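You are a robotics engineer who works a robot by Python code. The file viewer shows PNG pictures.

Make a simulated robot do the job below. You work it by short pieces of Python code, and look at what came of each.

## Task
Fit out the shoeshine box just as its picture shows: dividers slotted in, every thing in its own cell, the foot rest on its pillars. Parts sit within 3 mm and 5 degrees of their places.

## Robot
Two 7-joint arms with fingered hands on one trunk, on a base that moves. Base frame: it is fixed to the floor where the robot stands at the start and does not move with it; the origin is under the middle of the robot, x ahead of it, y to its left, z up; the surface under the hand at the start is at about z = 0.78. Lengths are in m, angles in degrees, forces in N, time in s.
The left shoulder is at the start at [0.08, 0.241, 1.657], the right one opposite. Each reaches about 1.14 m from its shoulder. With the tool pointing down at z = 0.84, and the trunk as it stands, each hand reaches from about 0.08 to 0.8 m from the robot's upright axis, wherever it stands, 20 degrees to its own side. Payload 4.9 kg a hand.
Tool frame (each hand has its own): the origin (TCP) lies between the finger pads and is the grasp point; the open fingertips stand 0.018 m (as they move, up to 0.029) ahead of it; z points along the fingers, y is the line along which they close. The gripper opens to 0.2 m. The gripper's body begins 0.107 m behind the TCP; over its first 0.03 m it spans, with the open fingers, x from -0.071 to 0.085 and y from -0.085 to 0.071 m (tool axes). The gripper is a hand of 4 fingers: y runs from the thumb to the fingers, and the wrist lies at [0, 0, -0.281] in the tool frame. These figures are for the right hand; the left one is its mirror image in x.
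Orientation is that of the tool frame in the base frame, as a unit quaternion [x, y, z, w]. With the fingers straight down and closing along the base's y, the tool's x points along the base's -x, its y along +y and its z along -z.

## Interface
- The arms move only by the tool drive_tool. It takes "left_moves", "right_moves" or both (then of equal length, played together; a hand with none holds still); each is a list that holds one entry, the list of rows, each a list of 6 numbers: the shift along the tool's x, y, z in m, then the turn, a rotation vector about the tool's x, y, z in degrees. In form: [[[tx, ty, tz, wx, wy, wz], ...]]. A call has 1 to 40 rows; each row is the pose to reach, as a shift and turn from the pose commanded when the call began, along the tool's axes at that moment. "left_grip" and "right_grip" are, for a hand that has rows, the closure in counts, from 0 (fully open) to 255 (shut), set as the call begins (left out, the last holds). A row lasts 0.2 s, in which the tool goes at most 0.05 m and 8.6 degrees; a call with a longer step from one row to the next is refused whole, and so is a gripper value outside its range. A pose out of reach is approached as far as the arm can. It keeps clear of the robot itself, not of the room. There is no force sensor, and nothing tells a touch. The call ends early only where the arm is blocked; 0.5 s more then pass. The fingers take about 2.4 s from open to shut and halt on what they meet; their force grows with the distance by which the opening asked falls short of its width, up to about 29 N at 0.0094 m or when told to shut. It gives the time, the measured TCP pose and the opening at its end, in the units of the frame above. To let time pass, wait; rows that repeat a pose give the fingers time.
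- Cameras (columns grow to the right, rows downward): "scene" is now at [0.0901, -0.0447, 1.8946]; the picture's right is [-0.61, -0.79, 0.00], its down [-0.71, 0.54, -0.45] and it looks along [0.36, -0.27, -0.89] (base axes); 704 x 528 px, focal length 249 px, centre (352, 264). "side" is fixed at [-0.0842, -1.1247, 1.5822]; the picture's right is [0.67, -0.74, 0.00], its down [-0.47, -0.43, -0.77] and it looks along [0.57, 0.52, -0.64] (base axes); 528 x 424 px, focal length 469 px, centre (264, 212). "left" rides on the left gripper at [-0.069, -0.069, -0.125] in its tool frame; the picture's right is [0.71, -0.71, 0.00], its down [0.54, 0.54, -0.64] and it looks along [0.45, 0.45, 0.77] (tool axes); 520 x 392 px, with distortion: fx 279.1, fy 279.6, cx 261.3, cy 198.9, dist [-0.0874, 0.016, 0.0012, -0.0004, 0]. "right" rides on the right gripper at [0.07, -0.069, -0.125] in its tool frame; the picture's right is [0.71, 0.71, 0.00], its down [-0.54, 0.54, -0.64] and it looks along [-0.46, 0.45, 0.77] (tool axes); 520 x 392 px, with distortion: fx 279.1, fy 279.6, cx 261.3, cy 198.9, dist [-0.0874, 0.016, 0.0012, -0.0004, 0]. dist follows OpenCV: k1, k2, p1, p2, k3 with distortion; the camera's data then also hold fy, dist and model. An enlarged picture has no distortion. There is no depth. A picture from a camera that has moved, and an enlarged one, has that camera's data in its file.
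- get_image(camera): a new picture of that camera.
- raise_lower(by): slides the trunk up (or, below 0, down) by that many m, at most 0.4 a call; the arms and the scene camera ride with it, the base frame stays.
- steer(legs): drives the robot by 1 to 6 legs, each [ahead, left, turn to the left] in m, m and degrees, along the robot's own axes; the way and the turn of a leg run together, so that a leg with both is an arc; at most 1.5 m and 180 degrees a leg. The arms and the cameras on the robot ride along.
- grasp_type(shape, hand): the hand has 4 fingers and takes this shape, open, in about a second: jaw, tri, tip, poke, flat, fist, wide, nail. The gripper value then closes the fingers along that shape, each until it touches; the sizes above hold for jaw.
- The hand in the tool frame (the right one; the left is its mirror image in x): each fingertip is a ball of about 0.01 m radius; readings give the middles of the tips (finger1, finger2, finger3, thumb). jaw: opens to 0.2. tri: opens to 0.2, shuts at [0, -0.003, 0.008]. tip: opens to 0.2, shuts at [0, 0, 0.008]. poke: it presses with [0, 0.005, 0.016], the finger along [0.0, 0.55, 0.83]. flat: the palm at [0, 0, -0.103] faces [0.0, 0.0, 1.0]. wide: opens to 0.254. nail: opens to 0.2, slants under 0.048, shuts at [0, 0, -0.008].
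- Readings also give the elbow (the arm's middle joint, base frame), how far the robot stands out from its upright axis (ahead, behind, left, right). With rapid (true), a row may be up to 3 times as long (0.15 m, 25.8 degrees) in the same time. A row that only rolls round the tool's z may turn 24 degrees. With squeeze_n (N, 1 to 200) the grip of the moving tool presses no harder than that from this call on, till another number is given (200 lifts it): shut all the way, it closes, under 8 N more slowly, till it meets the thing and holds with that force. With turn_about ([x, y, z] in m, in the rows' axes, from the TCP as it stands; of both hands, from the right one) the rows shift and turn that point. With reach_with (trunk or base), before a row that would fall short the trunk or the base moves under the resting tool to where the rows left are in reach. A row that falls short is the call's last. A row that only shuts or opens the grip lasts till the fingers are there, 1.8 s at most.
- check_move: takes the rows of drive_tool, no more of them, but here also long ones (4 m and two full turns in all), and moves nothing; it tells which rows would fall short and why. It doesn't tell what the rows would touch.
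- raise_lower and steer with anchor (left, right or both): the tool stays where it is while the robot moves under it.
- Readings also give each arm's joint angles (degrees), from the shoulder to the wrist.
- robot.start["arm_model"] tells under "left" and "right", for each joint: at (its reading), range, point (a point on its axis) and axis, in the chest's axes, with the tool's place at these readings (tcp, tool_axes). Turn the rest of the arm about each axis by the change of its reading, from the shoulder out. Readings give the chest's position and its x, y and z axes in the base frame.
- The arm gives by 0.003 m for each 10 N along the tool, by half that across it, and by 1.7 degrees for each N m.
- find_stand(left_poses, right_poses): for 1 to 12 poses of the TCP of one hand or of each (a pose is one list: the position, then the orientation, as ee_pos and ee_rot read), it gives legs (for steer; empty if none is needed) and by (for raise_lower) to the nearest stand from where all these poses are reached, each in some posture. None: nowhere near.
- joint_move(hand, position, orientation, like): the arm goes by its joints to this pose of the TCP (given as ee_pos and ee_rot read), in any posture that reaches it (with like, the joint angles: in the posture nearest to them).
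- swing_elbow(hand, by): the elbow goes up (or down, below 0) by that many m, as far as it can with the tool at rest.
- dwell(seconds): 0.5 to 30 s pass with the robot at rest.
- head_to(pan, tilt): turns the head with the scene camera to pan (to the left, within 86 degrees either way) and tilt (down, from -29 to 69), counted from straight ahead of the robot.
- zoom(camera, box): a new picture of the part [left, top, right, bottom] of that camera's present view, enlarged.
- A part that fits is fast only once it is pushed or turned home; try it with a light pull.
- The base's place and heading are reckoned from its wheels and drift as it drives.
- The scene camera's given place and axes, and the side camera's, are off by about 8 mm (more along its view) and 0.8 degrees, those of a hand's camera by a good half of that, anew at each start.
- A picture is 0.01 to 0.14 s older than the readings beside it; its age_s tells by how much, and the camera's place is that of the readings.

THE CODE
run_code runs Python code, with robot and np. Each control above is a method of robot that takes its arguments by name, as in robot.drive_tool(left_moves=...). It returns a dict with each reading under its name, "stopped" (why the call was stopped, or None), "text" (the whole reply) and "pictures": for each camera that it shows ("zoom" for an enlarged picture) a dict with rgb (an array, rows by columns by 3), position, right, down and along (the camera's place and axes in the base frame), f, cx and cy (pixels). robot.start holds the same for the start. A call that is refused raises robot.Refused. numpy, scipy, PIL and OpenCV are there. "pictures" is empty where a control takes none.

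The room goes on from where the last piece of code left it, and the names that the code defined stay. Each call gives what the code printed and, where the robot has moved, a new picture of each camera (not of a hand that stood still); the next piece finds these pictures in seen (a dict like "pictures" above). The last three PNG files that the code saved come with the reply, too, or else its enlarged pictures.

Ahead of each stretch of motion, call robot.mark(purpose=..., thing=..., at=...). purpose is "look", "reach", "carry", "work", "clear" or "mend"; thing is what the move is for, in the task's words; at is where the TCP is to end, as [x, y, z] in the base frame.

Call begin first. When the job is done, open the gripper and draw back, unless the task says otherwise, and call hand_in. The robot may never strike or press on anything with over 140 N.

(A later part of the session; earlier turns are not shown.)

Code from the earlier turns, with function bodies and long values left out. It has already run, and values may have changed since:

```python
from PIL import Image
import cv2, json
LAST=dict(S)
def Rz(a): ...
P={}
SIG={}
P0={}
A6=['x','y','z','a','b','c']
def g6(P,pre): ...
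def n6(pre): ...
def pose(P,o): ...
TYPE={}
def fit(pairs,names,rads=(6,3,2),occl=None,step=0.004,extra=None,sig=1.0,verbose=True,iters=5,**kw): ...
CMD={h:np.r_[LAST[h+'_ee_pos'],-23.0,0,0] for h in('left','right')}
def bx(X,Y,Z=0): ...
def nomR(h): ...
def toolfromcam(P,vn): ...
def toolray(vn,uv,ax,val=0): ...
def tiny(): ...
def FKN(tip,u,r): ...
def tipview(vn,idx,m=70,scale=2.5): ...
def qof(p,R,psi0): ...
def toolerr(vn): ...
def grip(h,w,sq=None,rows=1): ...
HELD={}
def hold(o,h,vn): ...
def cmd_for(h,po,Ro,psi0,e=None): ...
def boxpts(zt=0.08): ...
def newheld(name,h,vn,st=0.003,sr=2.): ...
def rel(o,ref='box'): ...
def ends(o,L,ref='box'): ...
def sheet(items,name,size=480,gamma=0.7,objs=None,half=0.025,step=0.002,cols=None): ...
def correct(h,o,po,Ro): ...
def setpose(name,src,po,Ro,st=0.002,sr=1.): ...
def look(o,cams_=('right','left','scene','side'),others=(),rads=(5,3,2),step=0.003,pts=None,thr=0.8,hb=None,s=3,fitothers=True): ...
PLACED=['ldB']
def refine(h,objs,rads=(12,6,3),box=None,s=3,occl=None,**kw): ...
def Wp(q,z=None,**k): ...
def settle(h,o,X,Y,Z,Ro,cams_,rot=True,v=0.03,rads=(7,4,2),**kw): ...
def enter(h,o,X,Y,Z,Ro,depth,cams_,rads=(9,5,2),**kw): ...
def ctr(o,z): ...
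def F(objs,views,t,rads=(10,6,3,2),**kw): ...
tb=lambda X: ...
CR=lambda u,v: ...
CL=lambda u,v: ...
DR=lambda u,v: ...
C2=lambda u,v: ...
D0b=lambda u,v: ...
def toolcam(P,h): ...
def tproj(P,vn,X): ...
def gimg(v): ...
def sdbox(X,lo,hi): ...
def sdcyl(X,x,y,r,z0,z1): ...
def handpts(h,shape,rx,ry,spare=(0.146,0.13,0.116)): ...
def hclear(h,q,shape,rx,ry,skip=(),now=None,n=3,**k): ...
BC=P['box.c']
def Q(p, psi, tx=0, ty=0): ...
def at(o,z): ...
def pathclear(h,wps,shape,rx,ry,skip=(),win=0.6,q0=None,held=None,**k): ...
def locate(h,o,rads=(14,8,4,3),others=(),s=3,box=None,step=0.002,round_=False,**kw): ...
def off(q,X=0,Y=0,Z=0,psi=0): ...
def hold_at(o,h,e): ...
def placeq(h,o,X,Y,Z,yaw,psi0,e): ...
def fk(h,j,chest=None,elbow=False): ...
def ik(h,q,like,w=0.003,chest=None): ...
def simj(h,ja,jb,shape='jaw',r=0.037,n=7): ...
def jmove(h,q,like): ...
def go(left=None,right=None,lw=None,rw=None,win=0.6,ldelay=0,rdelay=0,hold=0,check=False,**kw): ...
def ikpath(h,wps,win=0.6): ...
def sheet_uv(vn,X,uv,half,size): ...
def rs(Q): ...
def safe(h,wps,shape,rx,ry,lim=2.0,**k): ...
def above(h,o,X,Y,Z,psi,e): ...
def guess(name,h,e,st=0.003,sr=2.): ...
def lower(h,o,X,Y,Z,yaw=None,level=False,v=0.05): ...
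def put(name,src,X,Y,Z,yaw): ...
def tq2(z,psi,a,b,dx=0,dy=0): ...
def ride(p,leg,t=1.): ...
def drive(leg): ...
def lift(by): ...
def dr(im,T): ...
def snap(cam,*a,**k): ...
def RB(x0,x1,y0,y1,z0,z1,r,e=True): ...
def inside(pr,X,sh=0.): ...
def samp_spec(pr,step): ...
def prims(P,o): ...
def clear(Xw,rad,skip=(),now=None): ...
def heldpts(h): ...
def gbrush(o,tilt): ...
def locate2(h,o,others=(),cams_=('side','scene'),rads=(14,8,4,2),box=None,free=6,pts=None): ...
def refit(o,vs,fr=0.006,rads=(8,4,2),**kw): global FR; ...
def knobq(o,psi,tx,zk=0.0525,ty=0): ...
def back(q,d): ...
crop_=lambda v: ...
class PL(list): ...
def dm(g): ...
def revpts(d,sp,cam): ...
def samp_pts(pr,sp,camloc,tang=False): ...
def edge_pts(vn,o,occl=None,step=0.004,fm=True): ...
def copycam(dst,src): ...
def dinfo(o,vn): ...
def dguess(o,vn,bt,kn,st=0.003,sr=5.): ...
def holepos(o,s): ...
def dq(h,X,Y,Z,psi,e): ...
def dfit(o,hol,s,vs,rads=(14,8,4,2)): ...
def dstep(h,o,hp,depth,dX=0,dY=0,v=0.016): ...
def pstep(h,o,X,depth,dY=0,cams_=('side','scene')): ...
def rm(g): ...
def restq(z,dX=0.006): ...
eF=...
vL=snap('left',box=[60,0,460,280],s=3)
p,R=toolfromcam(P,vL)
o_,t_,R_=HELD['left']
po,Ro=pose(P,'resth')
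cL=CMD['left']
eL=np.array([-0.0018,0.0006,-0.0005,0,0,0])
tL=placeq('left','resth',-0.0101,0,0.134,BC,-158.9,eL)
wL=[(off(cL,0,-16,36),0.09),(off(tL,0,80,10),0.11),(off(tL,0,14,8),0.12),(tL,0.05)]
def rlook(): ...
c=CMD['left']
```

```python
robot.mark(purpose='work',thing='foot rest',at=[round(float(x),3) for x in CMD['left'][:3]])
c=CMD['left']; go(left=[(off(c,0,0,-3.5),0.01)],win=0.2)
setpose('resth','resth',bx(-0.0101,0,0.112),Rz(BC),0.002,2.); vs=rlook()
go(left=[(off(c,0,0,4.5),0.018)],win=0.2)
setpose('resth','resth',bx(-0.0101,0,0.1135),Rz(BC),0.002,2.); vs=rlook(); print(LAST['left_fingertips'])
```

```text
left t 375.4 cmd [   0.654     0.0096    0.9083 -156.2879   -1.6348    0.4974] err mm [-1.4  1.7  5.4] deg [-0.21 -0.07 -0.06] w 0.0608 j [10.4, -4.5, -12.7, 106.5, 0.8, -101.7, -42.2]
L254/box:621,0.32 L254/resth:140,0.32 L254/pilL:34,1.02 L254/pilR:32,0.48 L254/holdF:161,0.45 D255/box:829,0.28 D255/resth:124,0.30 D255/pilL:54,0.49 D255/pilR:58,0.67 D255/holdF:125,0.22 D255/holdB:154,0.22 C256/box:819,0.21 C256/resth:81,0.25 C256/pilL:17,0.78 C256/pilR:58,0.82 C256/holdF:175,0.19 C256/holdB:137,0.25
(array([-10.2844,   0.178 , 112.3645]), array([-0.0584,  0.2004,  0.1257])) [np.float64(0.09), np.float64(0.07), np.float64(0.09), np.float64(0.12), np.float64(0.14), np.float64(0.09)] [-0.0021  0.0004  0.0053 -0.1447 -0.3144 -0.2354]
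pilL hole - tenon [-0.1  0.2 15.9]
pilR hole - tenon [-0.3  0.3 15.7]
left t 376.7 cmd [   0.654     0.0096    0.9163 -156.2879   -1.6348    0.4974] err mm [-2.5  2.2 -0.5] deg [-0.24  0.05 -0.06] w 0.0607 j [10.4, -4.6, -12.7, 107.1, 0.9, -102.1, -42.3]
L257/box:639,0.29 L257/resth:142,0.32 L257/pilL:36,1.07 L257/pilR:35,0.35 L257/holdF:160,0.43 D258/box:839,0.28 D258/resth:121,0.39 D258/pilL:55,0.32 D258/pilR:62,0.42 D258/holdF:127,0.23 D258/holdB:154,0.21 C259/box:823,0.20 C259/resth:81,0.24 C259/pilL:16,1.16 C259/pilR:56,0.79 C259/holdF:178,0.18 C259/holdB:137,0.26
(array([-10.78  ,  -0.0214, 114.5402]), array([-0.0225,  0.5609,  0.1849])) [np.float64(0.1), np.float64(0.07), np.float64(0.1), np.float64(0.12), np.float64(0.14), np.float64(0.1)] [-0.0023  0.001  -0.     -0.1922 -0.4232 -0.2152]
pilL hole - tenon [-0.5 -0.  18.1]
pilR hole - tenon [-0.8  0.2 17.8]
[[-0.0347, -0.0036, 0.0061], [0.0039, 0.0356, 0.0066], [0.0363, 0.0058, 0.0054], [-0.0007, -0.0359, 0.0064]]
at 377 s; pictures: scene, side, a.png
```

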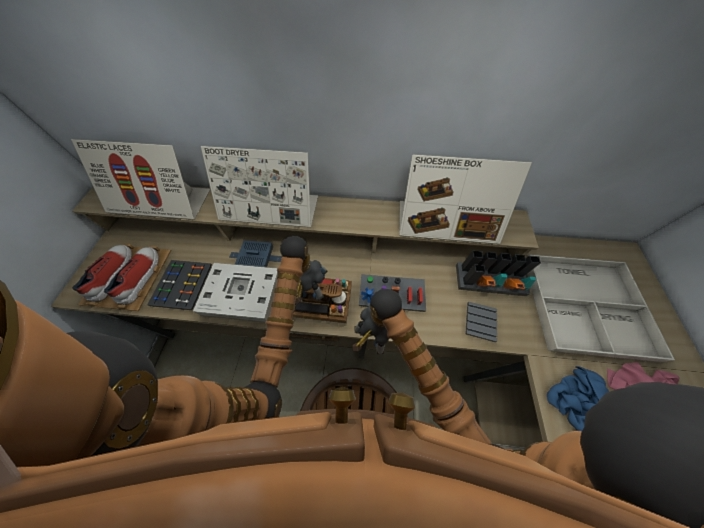

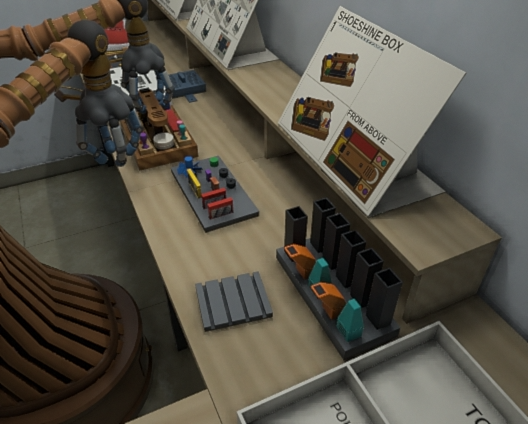

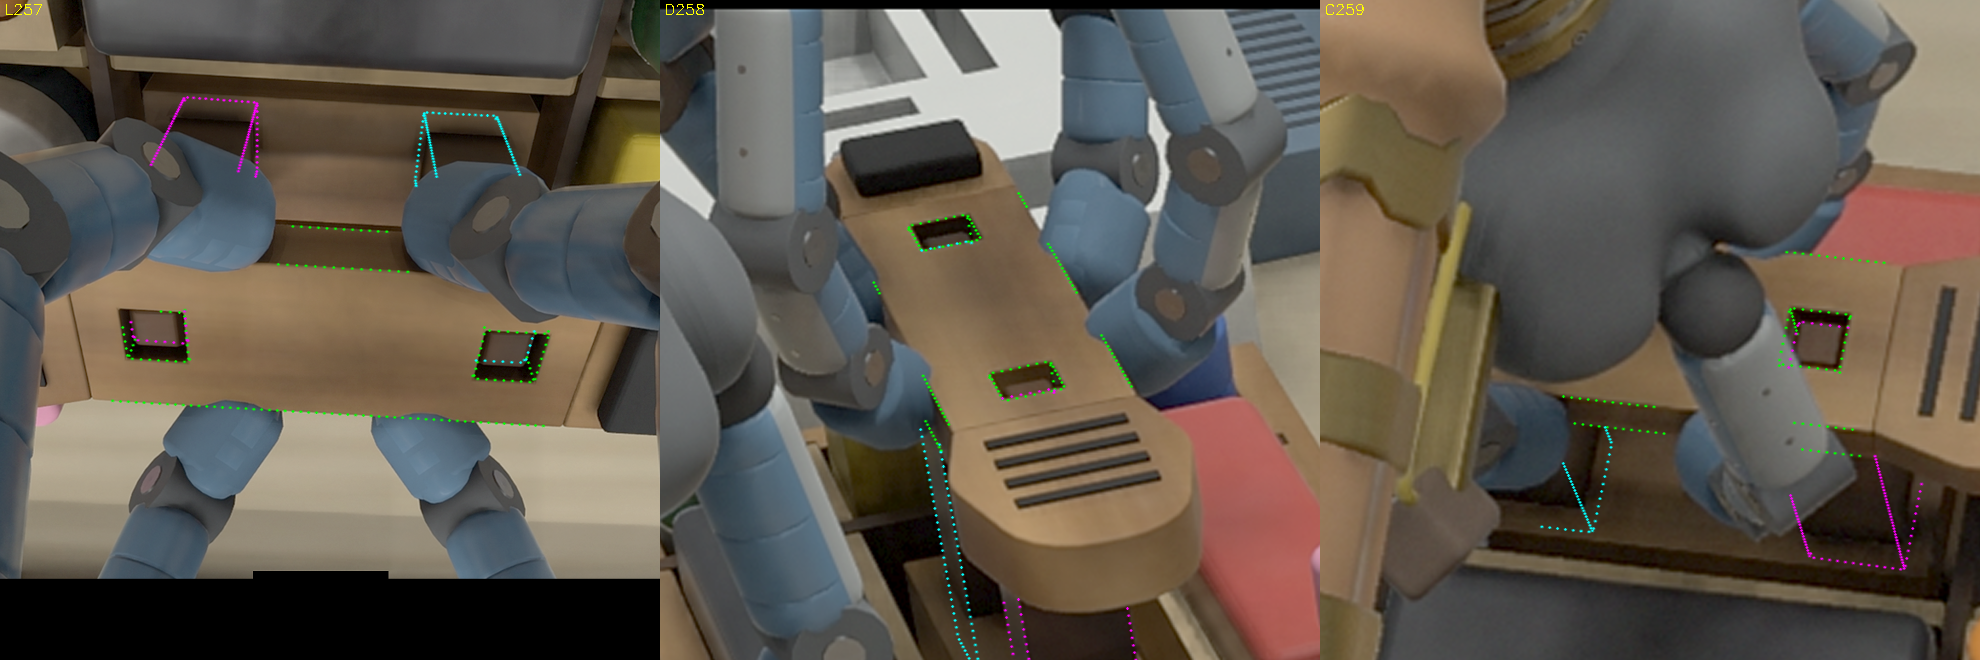

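```python
c=CMD['left']; go(left=[(off(c,0.4,0,-3.6),0.012)],win=0.2)
robot.mark(purpose='clear',thing='foot rest',at=[round(float(x),3) for x in bx(-0.27,-0.03,0.18)])
grip('left',0.088); put('restP','rest',-0.0101,0,0.1123,BC)
cL=CMD['left']; wL=[(off(cL,0,0,44),0.08),(Q(bx(-0.270,-0.020,0.180),-160),0.18)]
safe('left',wL,'jaw',0.054,0.054,q0=cL+eL); ikpath('left',wL)
go(left=wL)
vs=look(None,cams_=('scene','side'),others=PLACED,pts=list(boxpts())+[bx(-0.11,0,0.14),bx(0.12,0,0.14)]); vCf,vDf=vs
sheet([(vCf,bx(0,0,0.06))],'a.png',objs=['restP']+[o for o in look.occ if o!='restP'],half=0.165,size=1200)
sheet([(vDf,bx(0,0,0.06))],'b.png',objs=['restP']+[o for o in look.occ if o!='restP'],half=0.15,size=1200)
```

```text
left t 377.8 cmd [   0.6538    0.0092    0.9127 -156.2879   -1.6348    0.4974] err mm [-1.6  1.5  0.8] deg [-0.24  0.05 -0.06] w 0.0607 j [10.4, -4.6, -12.7, 106.7, 0.9, -101.8, -42.2]
grip t 379.2 0.0877 [[-0.0527, -0.0005, 0.0075], [-0.0003, 0.054, 0.0075], [0.053, -0.0009, 0.008], [-0.0001, -0.0547, 0.008]]
left rows 14 [(2.9, 'restP', 0), (14.7, 'pilL', 0), (18.7, 'pilR', 0), (45.5, 'orangeP', 0)]
ik left err 0.0 min [  10.   -4.  -13.  105.   -0. -109.  -77.] max [  26.    3.    3.  111.    1. -103.  -41.]
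left t 383.0 cmd [   0.7409    0.2552    0.9621 -160.        0.        0.    ] err mm [-2.7  0.4 -1.2] deg [-0.15  0.21  0.04] w 0.0873 j [24.2, 2.8, 5.0, 105.6, -0.2, -108.4, -77.5]
at 383 s; pictures: scene, left, side, a.png, b.png
```

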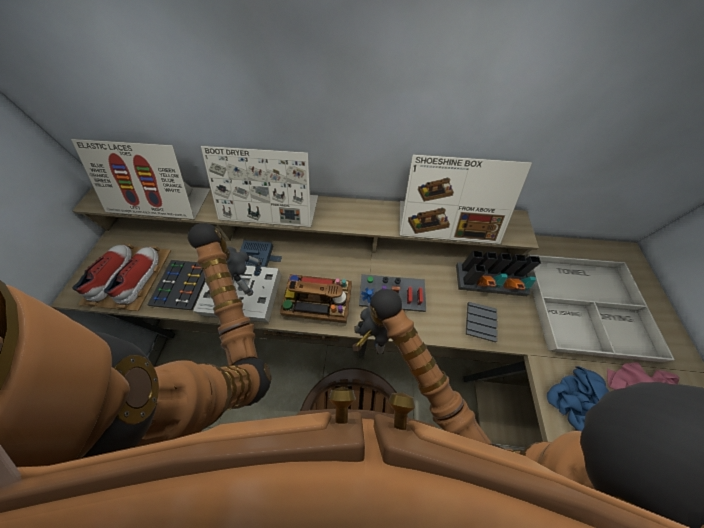

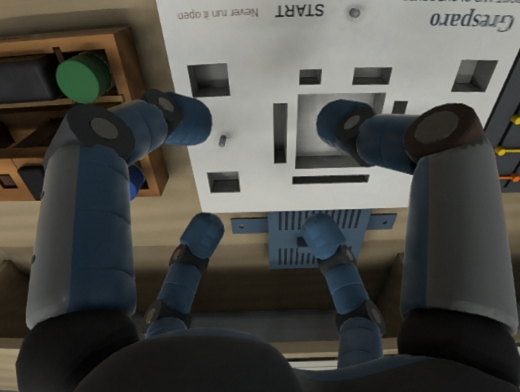

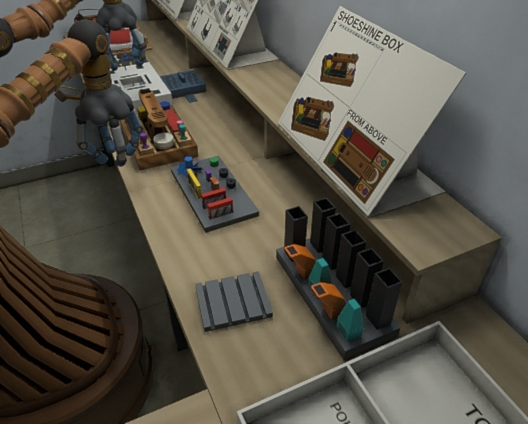

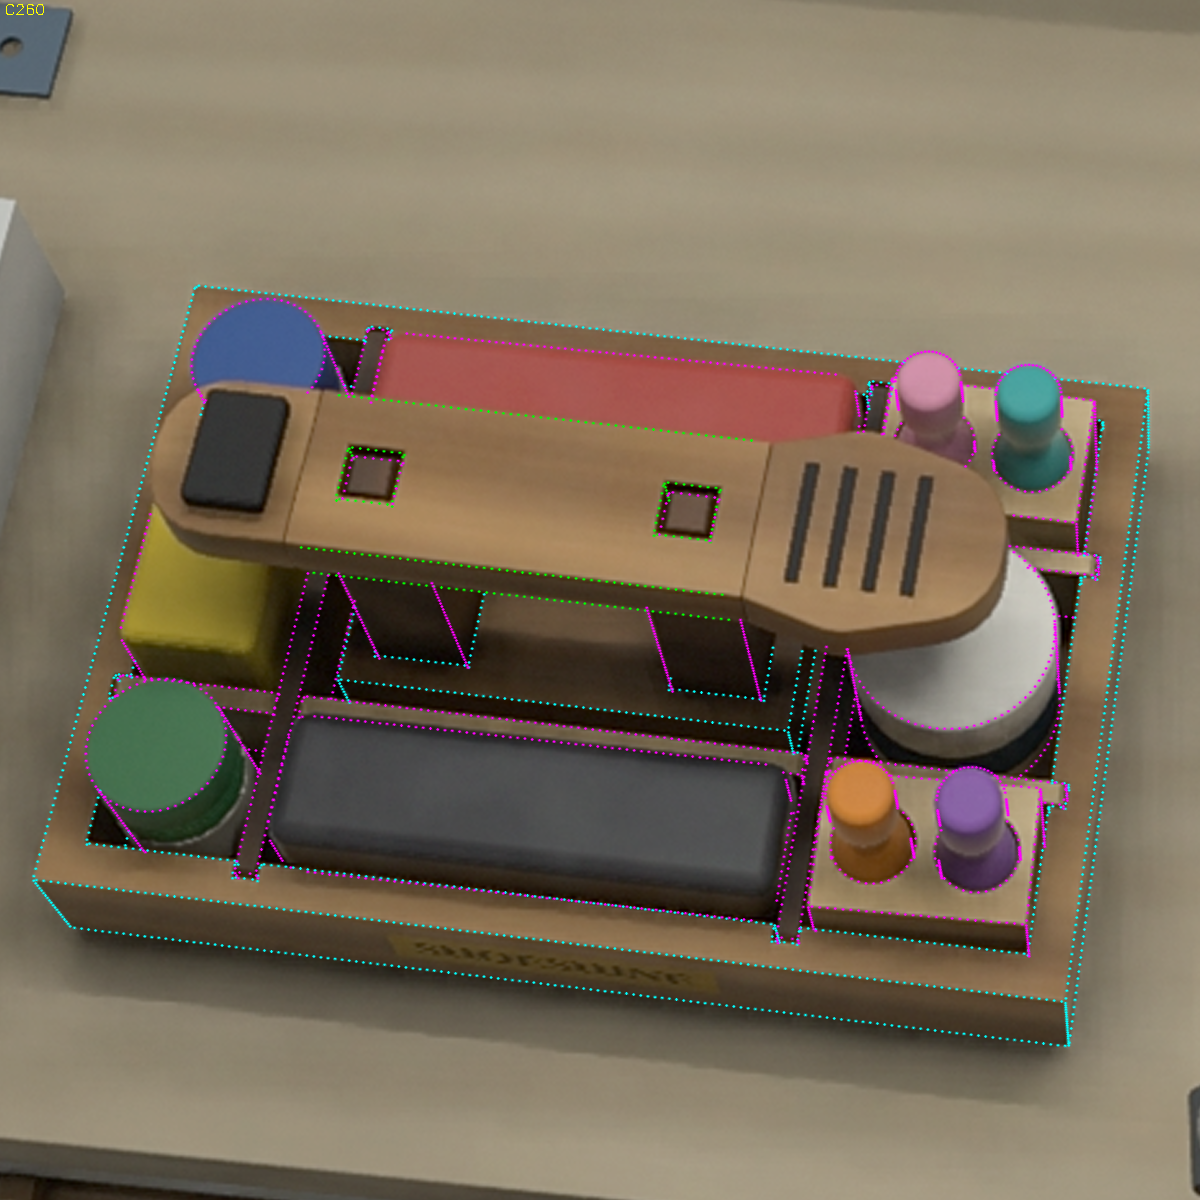

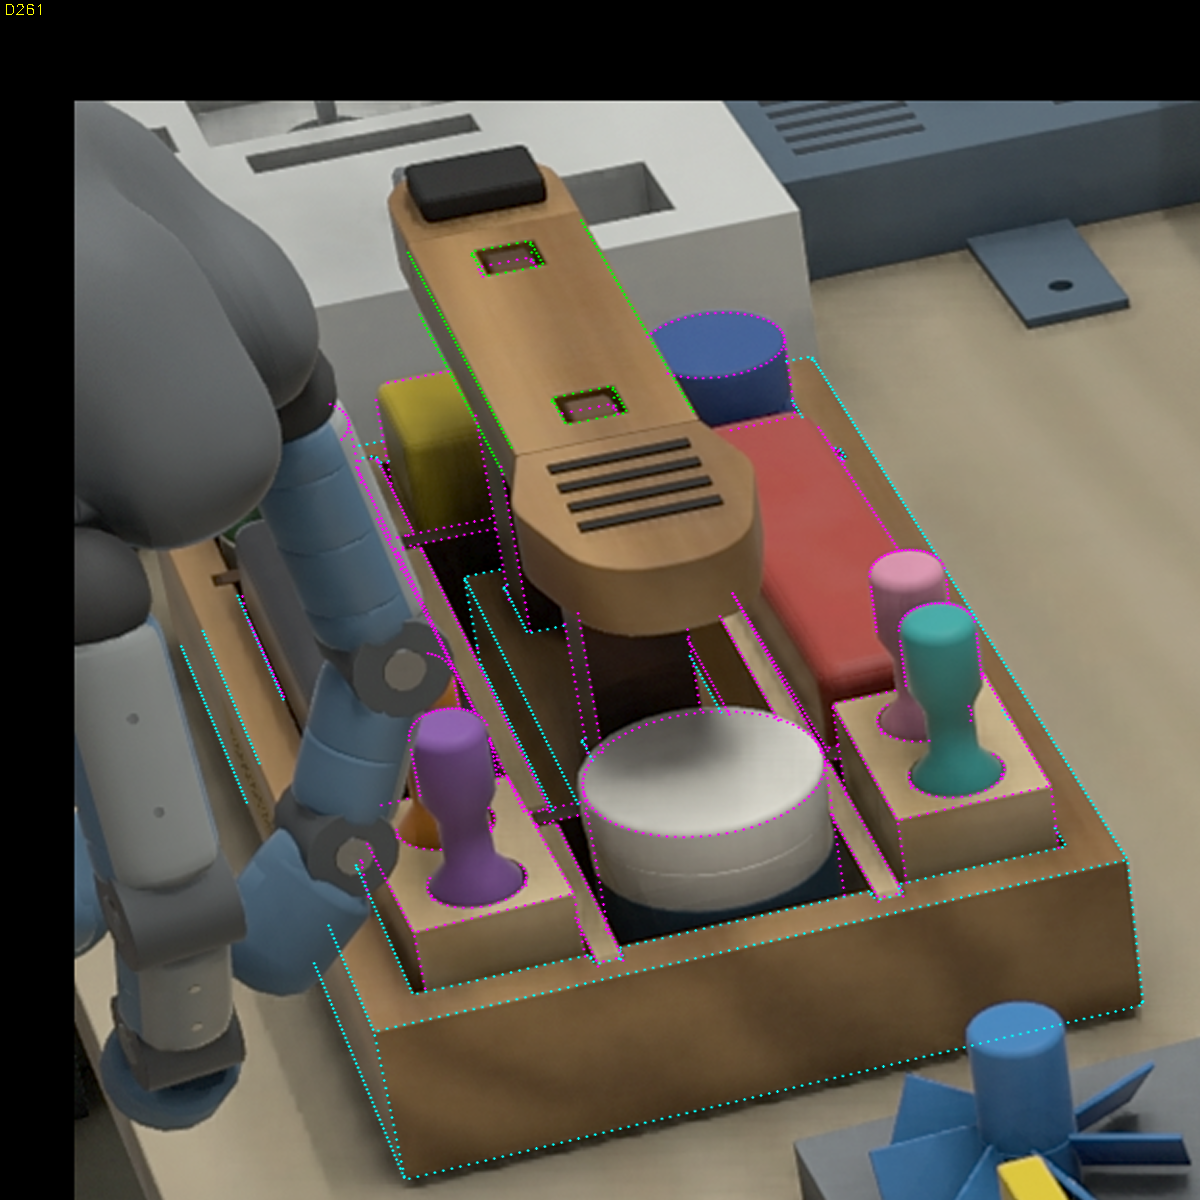

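```python
occ=['box']+PLACED; vL=snap('left',box=[0,0,200,230],s=4); vR=snap('right',box=[380,40,520,260],s=4)
fit([(v,x) for v in(vL,vR) for x in('box','greenP','holdF','holdB','whiteP','restP')],n6('v_'+vL)+n6('v_'+vR),rads=(12,6,3),occl=occ,verbose=False)
fin=[vCf,vDf,vL,vR]
TG={'ldB':(0,34.2),'ldF':(0,-34.2),'sdL':(-84,0),'sdR':(64.2,0),'blueP':(-108.2,58.2),'yellowP':(-108.2,0),'greenP':(-108.2,-58.2),'redP':(-10,58.2),'blackP':(-10,-58.2),'holdB':(98.2,58.2),'holdF':(98.2,-58.2),'whiteP':(98.2,0),'pinkP':(84.2,58.2),'tealP':(112.2,58.2),'orangeP':(84.2,-58.2),'purpleP':(112.2,-58.2),'pilL':(-51.9,0),'pilR':(31.9,0),'restP':(-10,0)}
extra={'redP':['C225','L247','R230','D231','D185','L158'],'blackP':['C225','L248','R230','D231','D185','L184'],'yellowP':['C225','L184','D185'],'blueP':['C225','L247','D185'],'greenP':['L248']}
for o,(X,Y) in TG.items():
    rnd=TYPE[o] in('jar','wjar','daub')
    for k,sg in zip(A6,(0.002,0.002,0.002,1.,1.,0.01 if rnd else 2.)): P0[o+'.'+k]=P[o+'.'+k]; SIG[o+'.'+k]=sg
    vv=fin+extra.get(o,[])
    oc=occ if o not in extra else [x for x in occ]
    try: fit([(v,o) for v in vv],n6(o),rads=(5,3,2),occl=oc,step=0.002,verbose=False)
    except Exception as ex: print(o,ex); continue
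    p,a=rel(o); print('%-8s dX %5.1f dY %5.1f z %6.1f yaw %5.1f tilt %4.1f %4.1f n %d'%(o,p[0]-X,p[1]-Y,p[2],0 if rnd else (a[0]+45)%90-45,a[1],a[2],sum(len(m['sp']) for m in fit.Ms)))
print('box',g6(P,'box'))
sheet([('L248',at('blackP',0.05)),('L247',at('redP',0.05)),('D231',bx(0,0,0.05))],'a.png',objs=['blackP','redP']+[x for x in occ if x not in('blackP','redP','restP')],half=0.085,size=660,gamma=0.6)
im=robot.get_image(camera='scene')['pictures']['scene']['rgb']; im0=robot.start['pictures']['side']['rgb']; im1=robot.get_image(camera='side')['pictures']['side']['rgb']
Image.fromarray(np.hstack([cv2.resize(x,None,fx=1.8,fy=1.8,interpolation=cv2.INTER_CUBIC) for x in(im0,im1)])).save('b.png')
```

```text
ldB      dX  -0.7 dY  -0.2 z    8.4 yaw   0.0 tilt -0.5 -0.1 n 195
ldF      dX   0.1 dY   1.2 z    7.5 yaw  -0.0 tilt  0.4 -0.2 n 519
sdL      dX  -0.5 dY   0.0 z    8.2 yaw   0.0 tilt -0.1  0.2 n 195
sdR      dX  -0.1 dY  -0.9 z    8.5 yaw   0.2 tilt -0.3 -0.1 n 168
blueP    dX   0.2 dY  -0.1 z    9.2 yaw   0.0 tilt -0.1 -0.6 n 334
yellowP  dX  -1.2 dY  -0.0 z    7.7 yaw   0.1 tilt -1.2  0.1 n 212
greenP   dX  -0.6 dY   0.9 z    9.2 yaw   0.0 tilt  0.6 -0.1 n 348
redP     dX   0.6 dY   0.4 z    8.8 yaw   1.0 tilt  1.0  1.3 n 595
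blackP   dX   1.3 dY  -1.7 z   10.0 yaw   0.3 tilt -1.6  0.2 n 1022
holdB    dX  -0.5 dY   0.9 z    8.5 yaw  -0.6 tilt  0.3  0.2 n 405
holdF    dX   0.6 dY   0.5 z    8.5 yaw   1.7 tilt  0.4  0.1 n 454
whiteP   dX  -1.1 dY   0.9 z   11.8 yaw   0.0 tilt  0.3  1.2 n 333
pinkP    dX   0.5 dY   0.9 z   37.4 yaw   0.0 tilt  0.1 -0.3 n 99
tealP    dX  -0.3 dY   0.5 z   37.7 yaw   0.0 tilt  0.2 -0.1 n 159
orangeP  dX   0.5 dY  -1.1 z   38.1 yaw   0.0 tilt -0.3 -0.4 n 88
purpleP  dX   1.0 dY   0.7 z   37.5 yaw   0.0 tilt  0.6 -0.8 n 168
pilL     dX  -0.5 dY   0.1 z   15.4 yaw   0.7 tilt  0.0  0.3 n 205
pilR     dX   0.2 dY   0.0 z   17.2 yaw  -0.3 tilt  0.2  0.1 n 167
restP    dX   0.1 dY   0.2 z  112.3 yaw  -0.3 tilt -0.7 -0.1 n 516
box [   0.6498    0.0002    0.7821   -0.0088    0.0048 -113.89  ]
at 383 s; pictures: a.png, b.png
```

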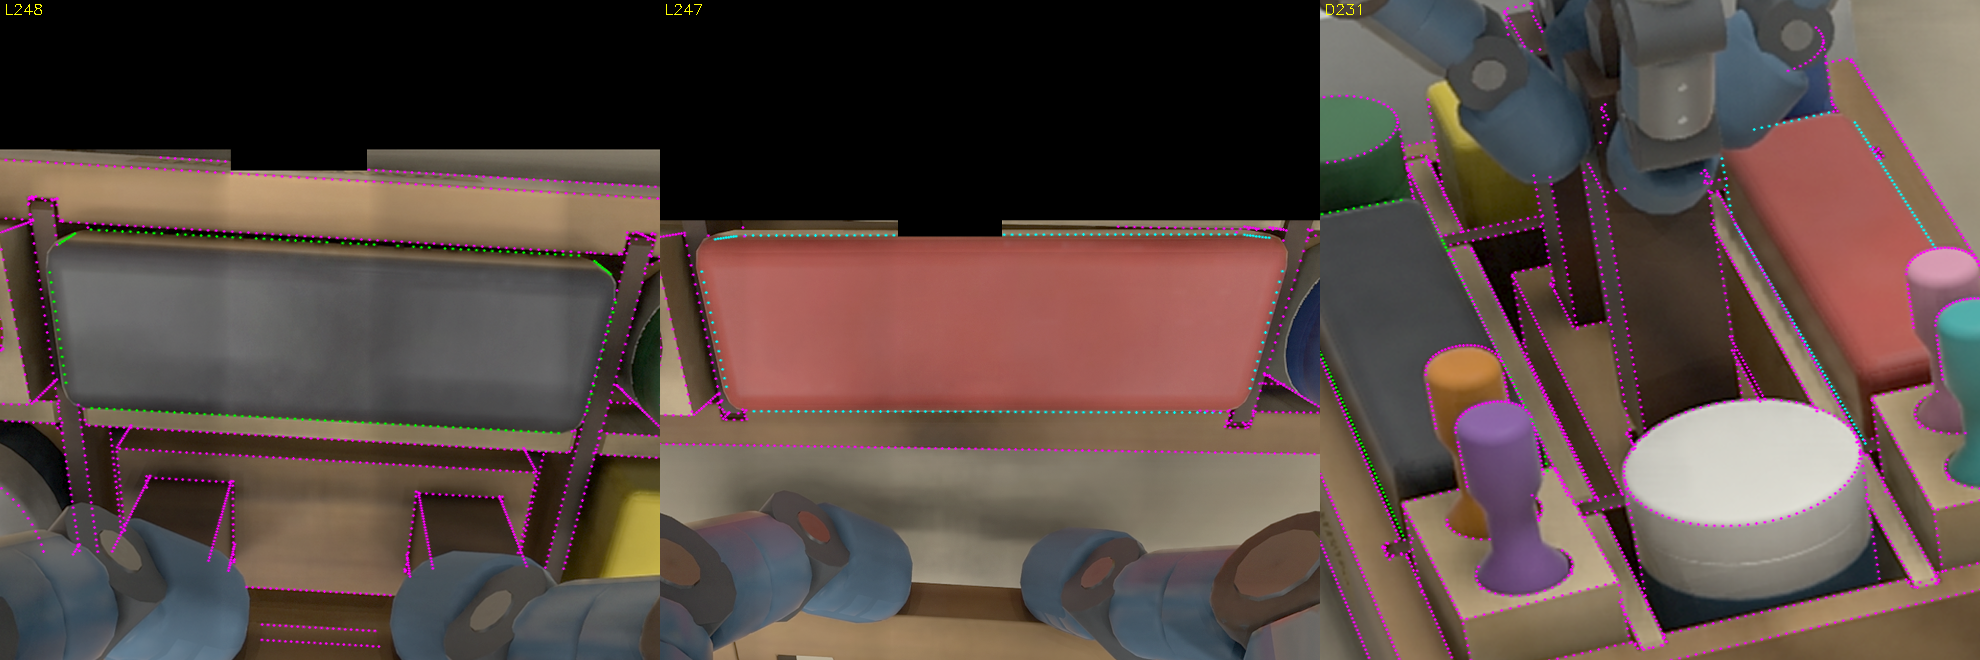

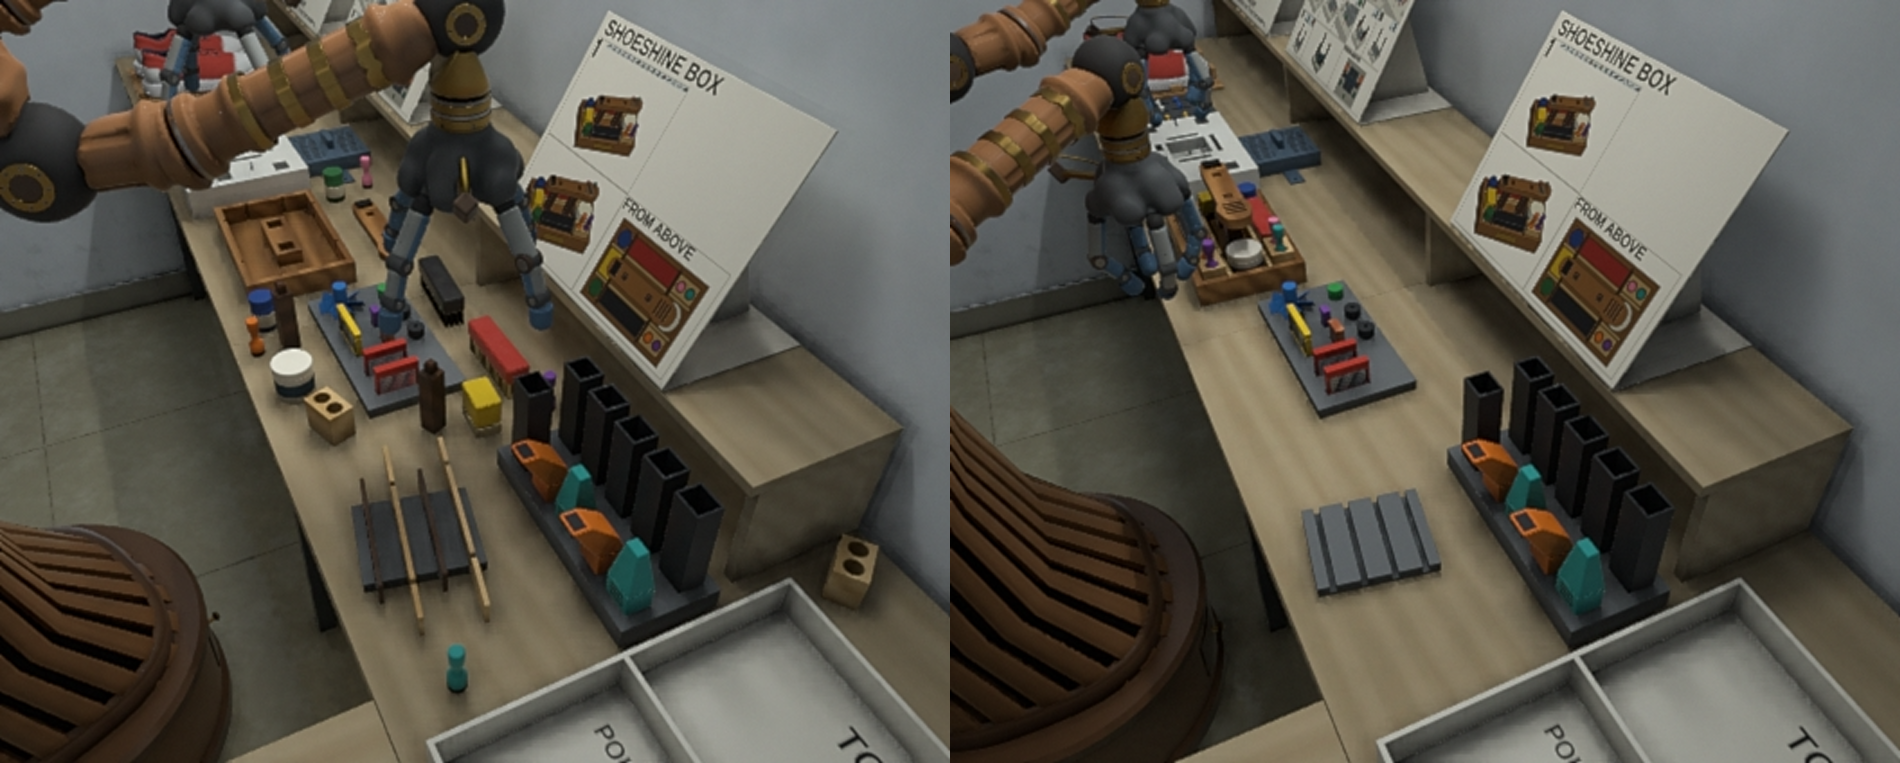

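Request:
hand_in()

```text
Handed in.
```

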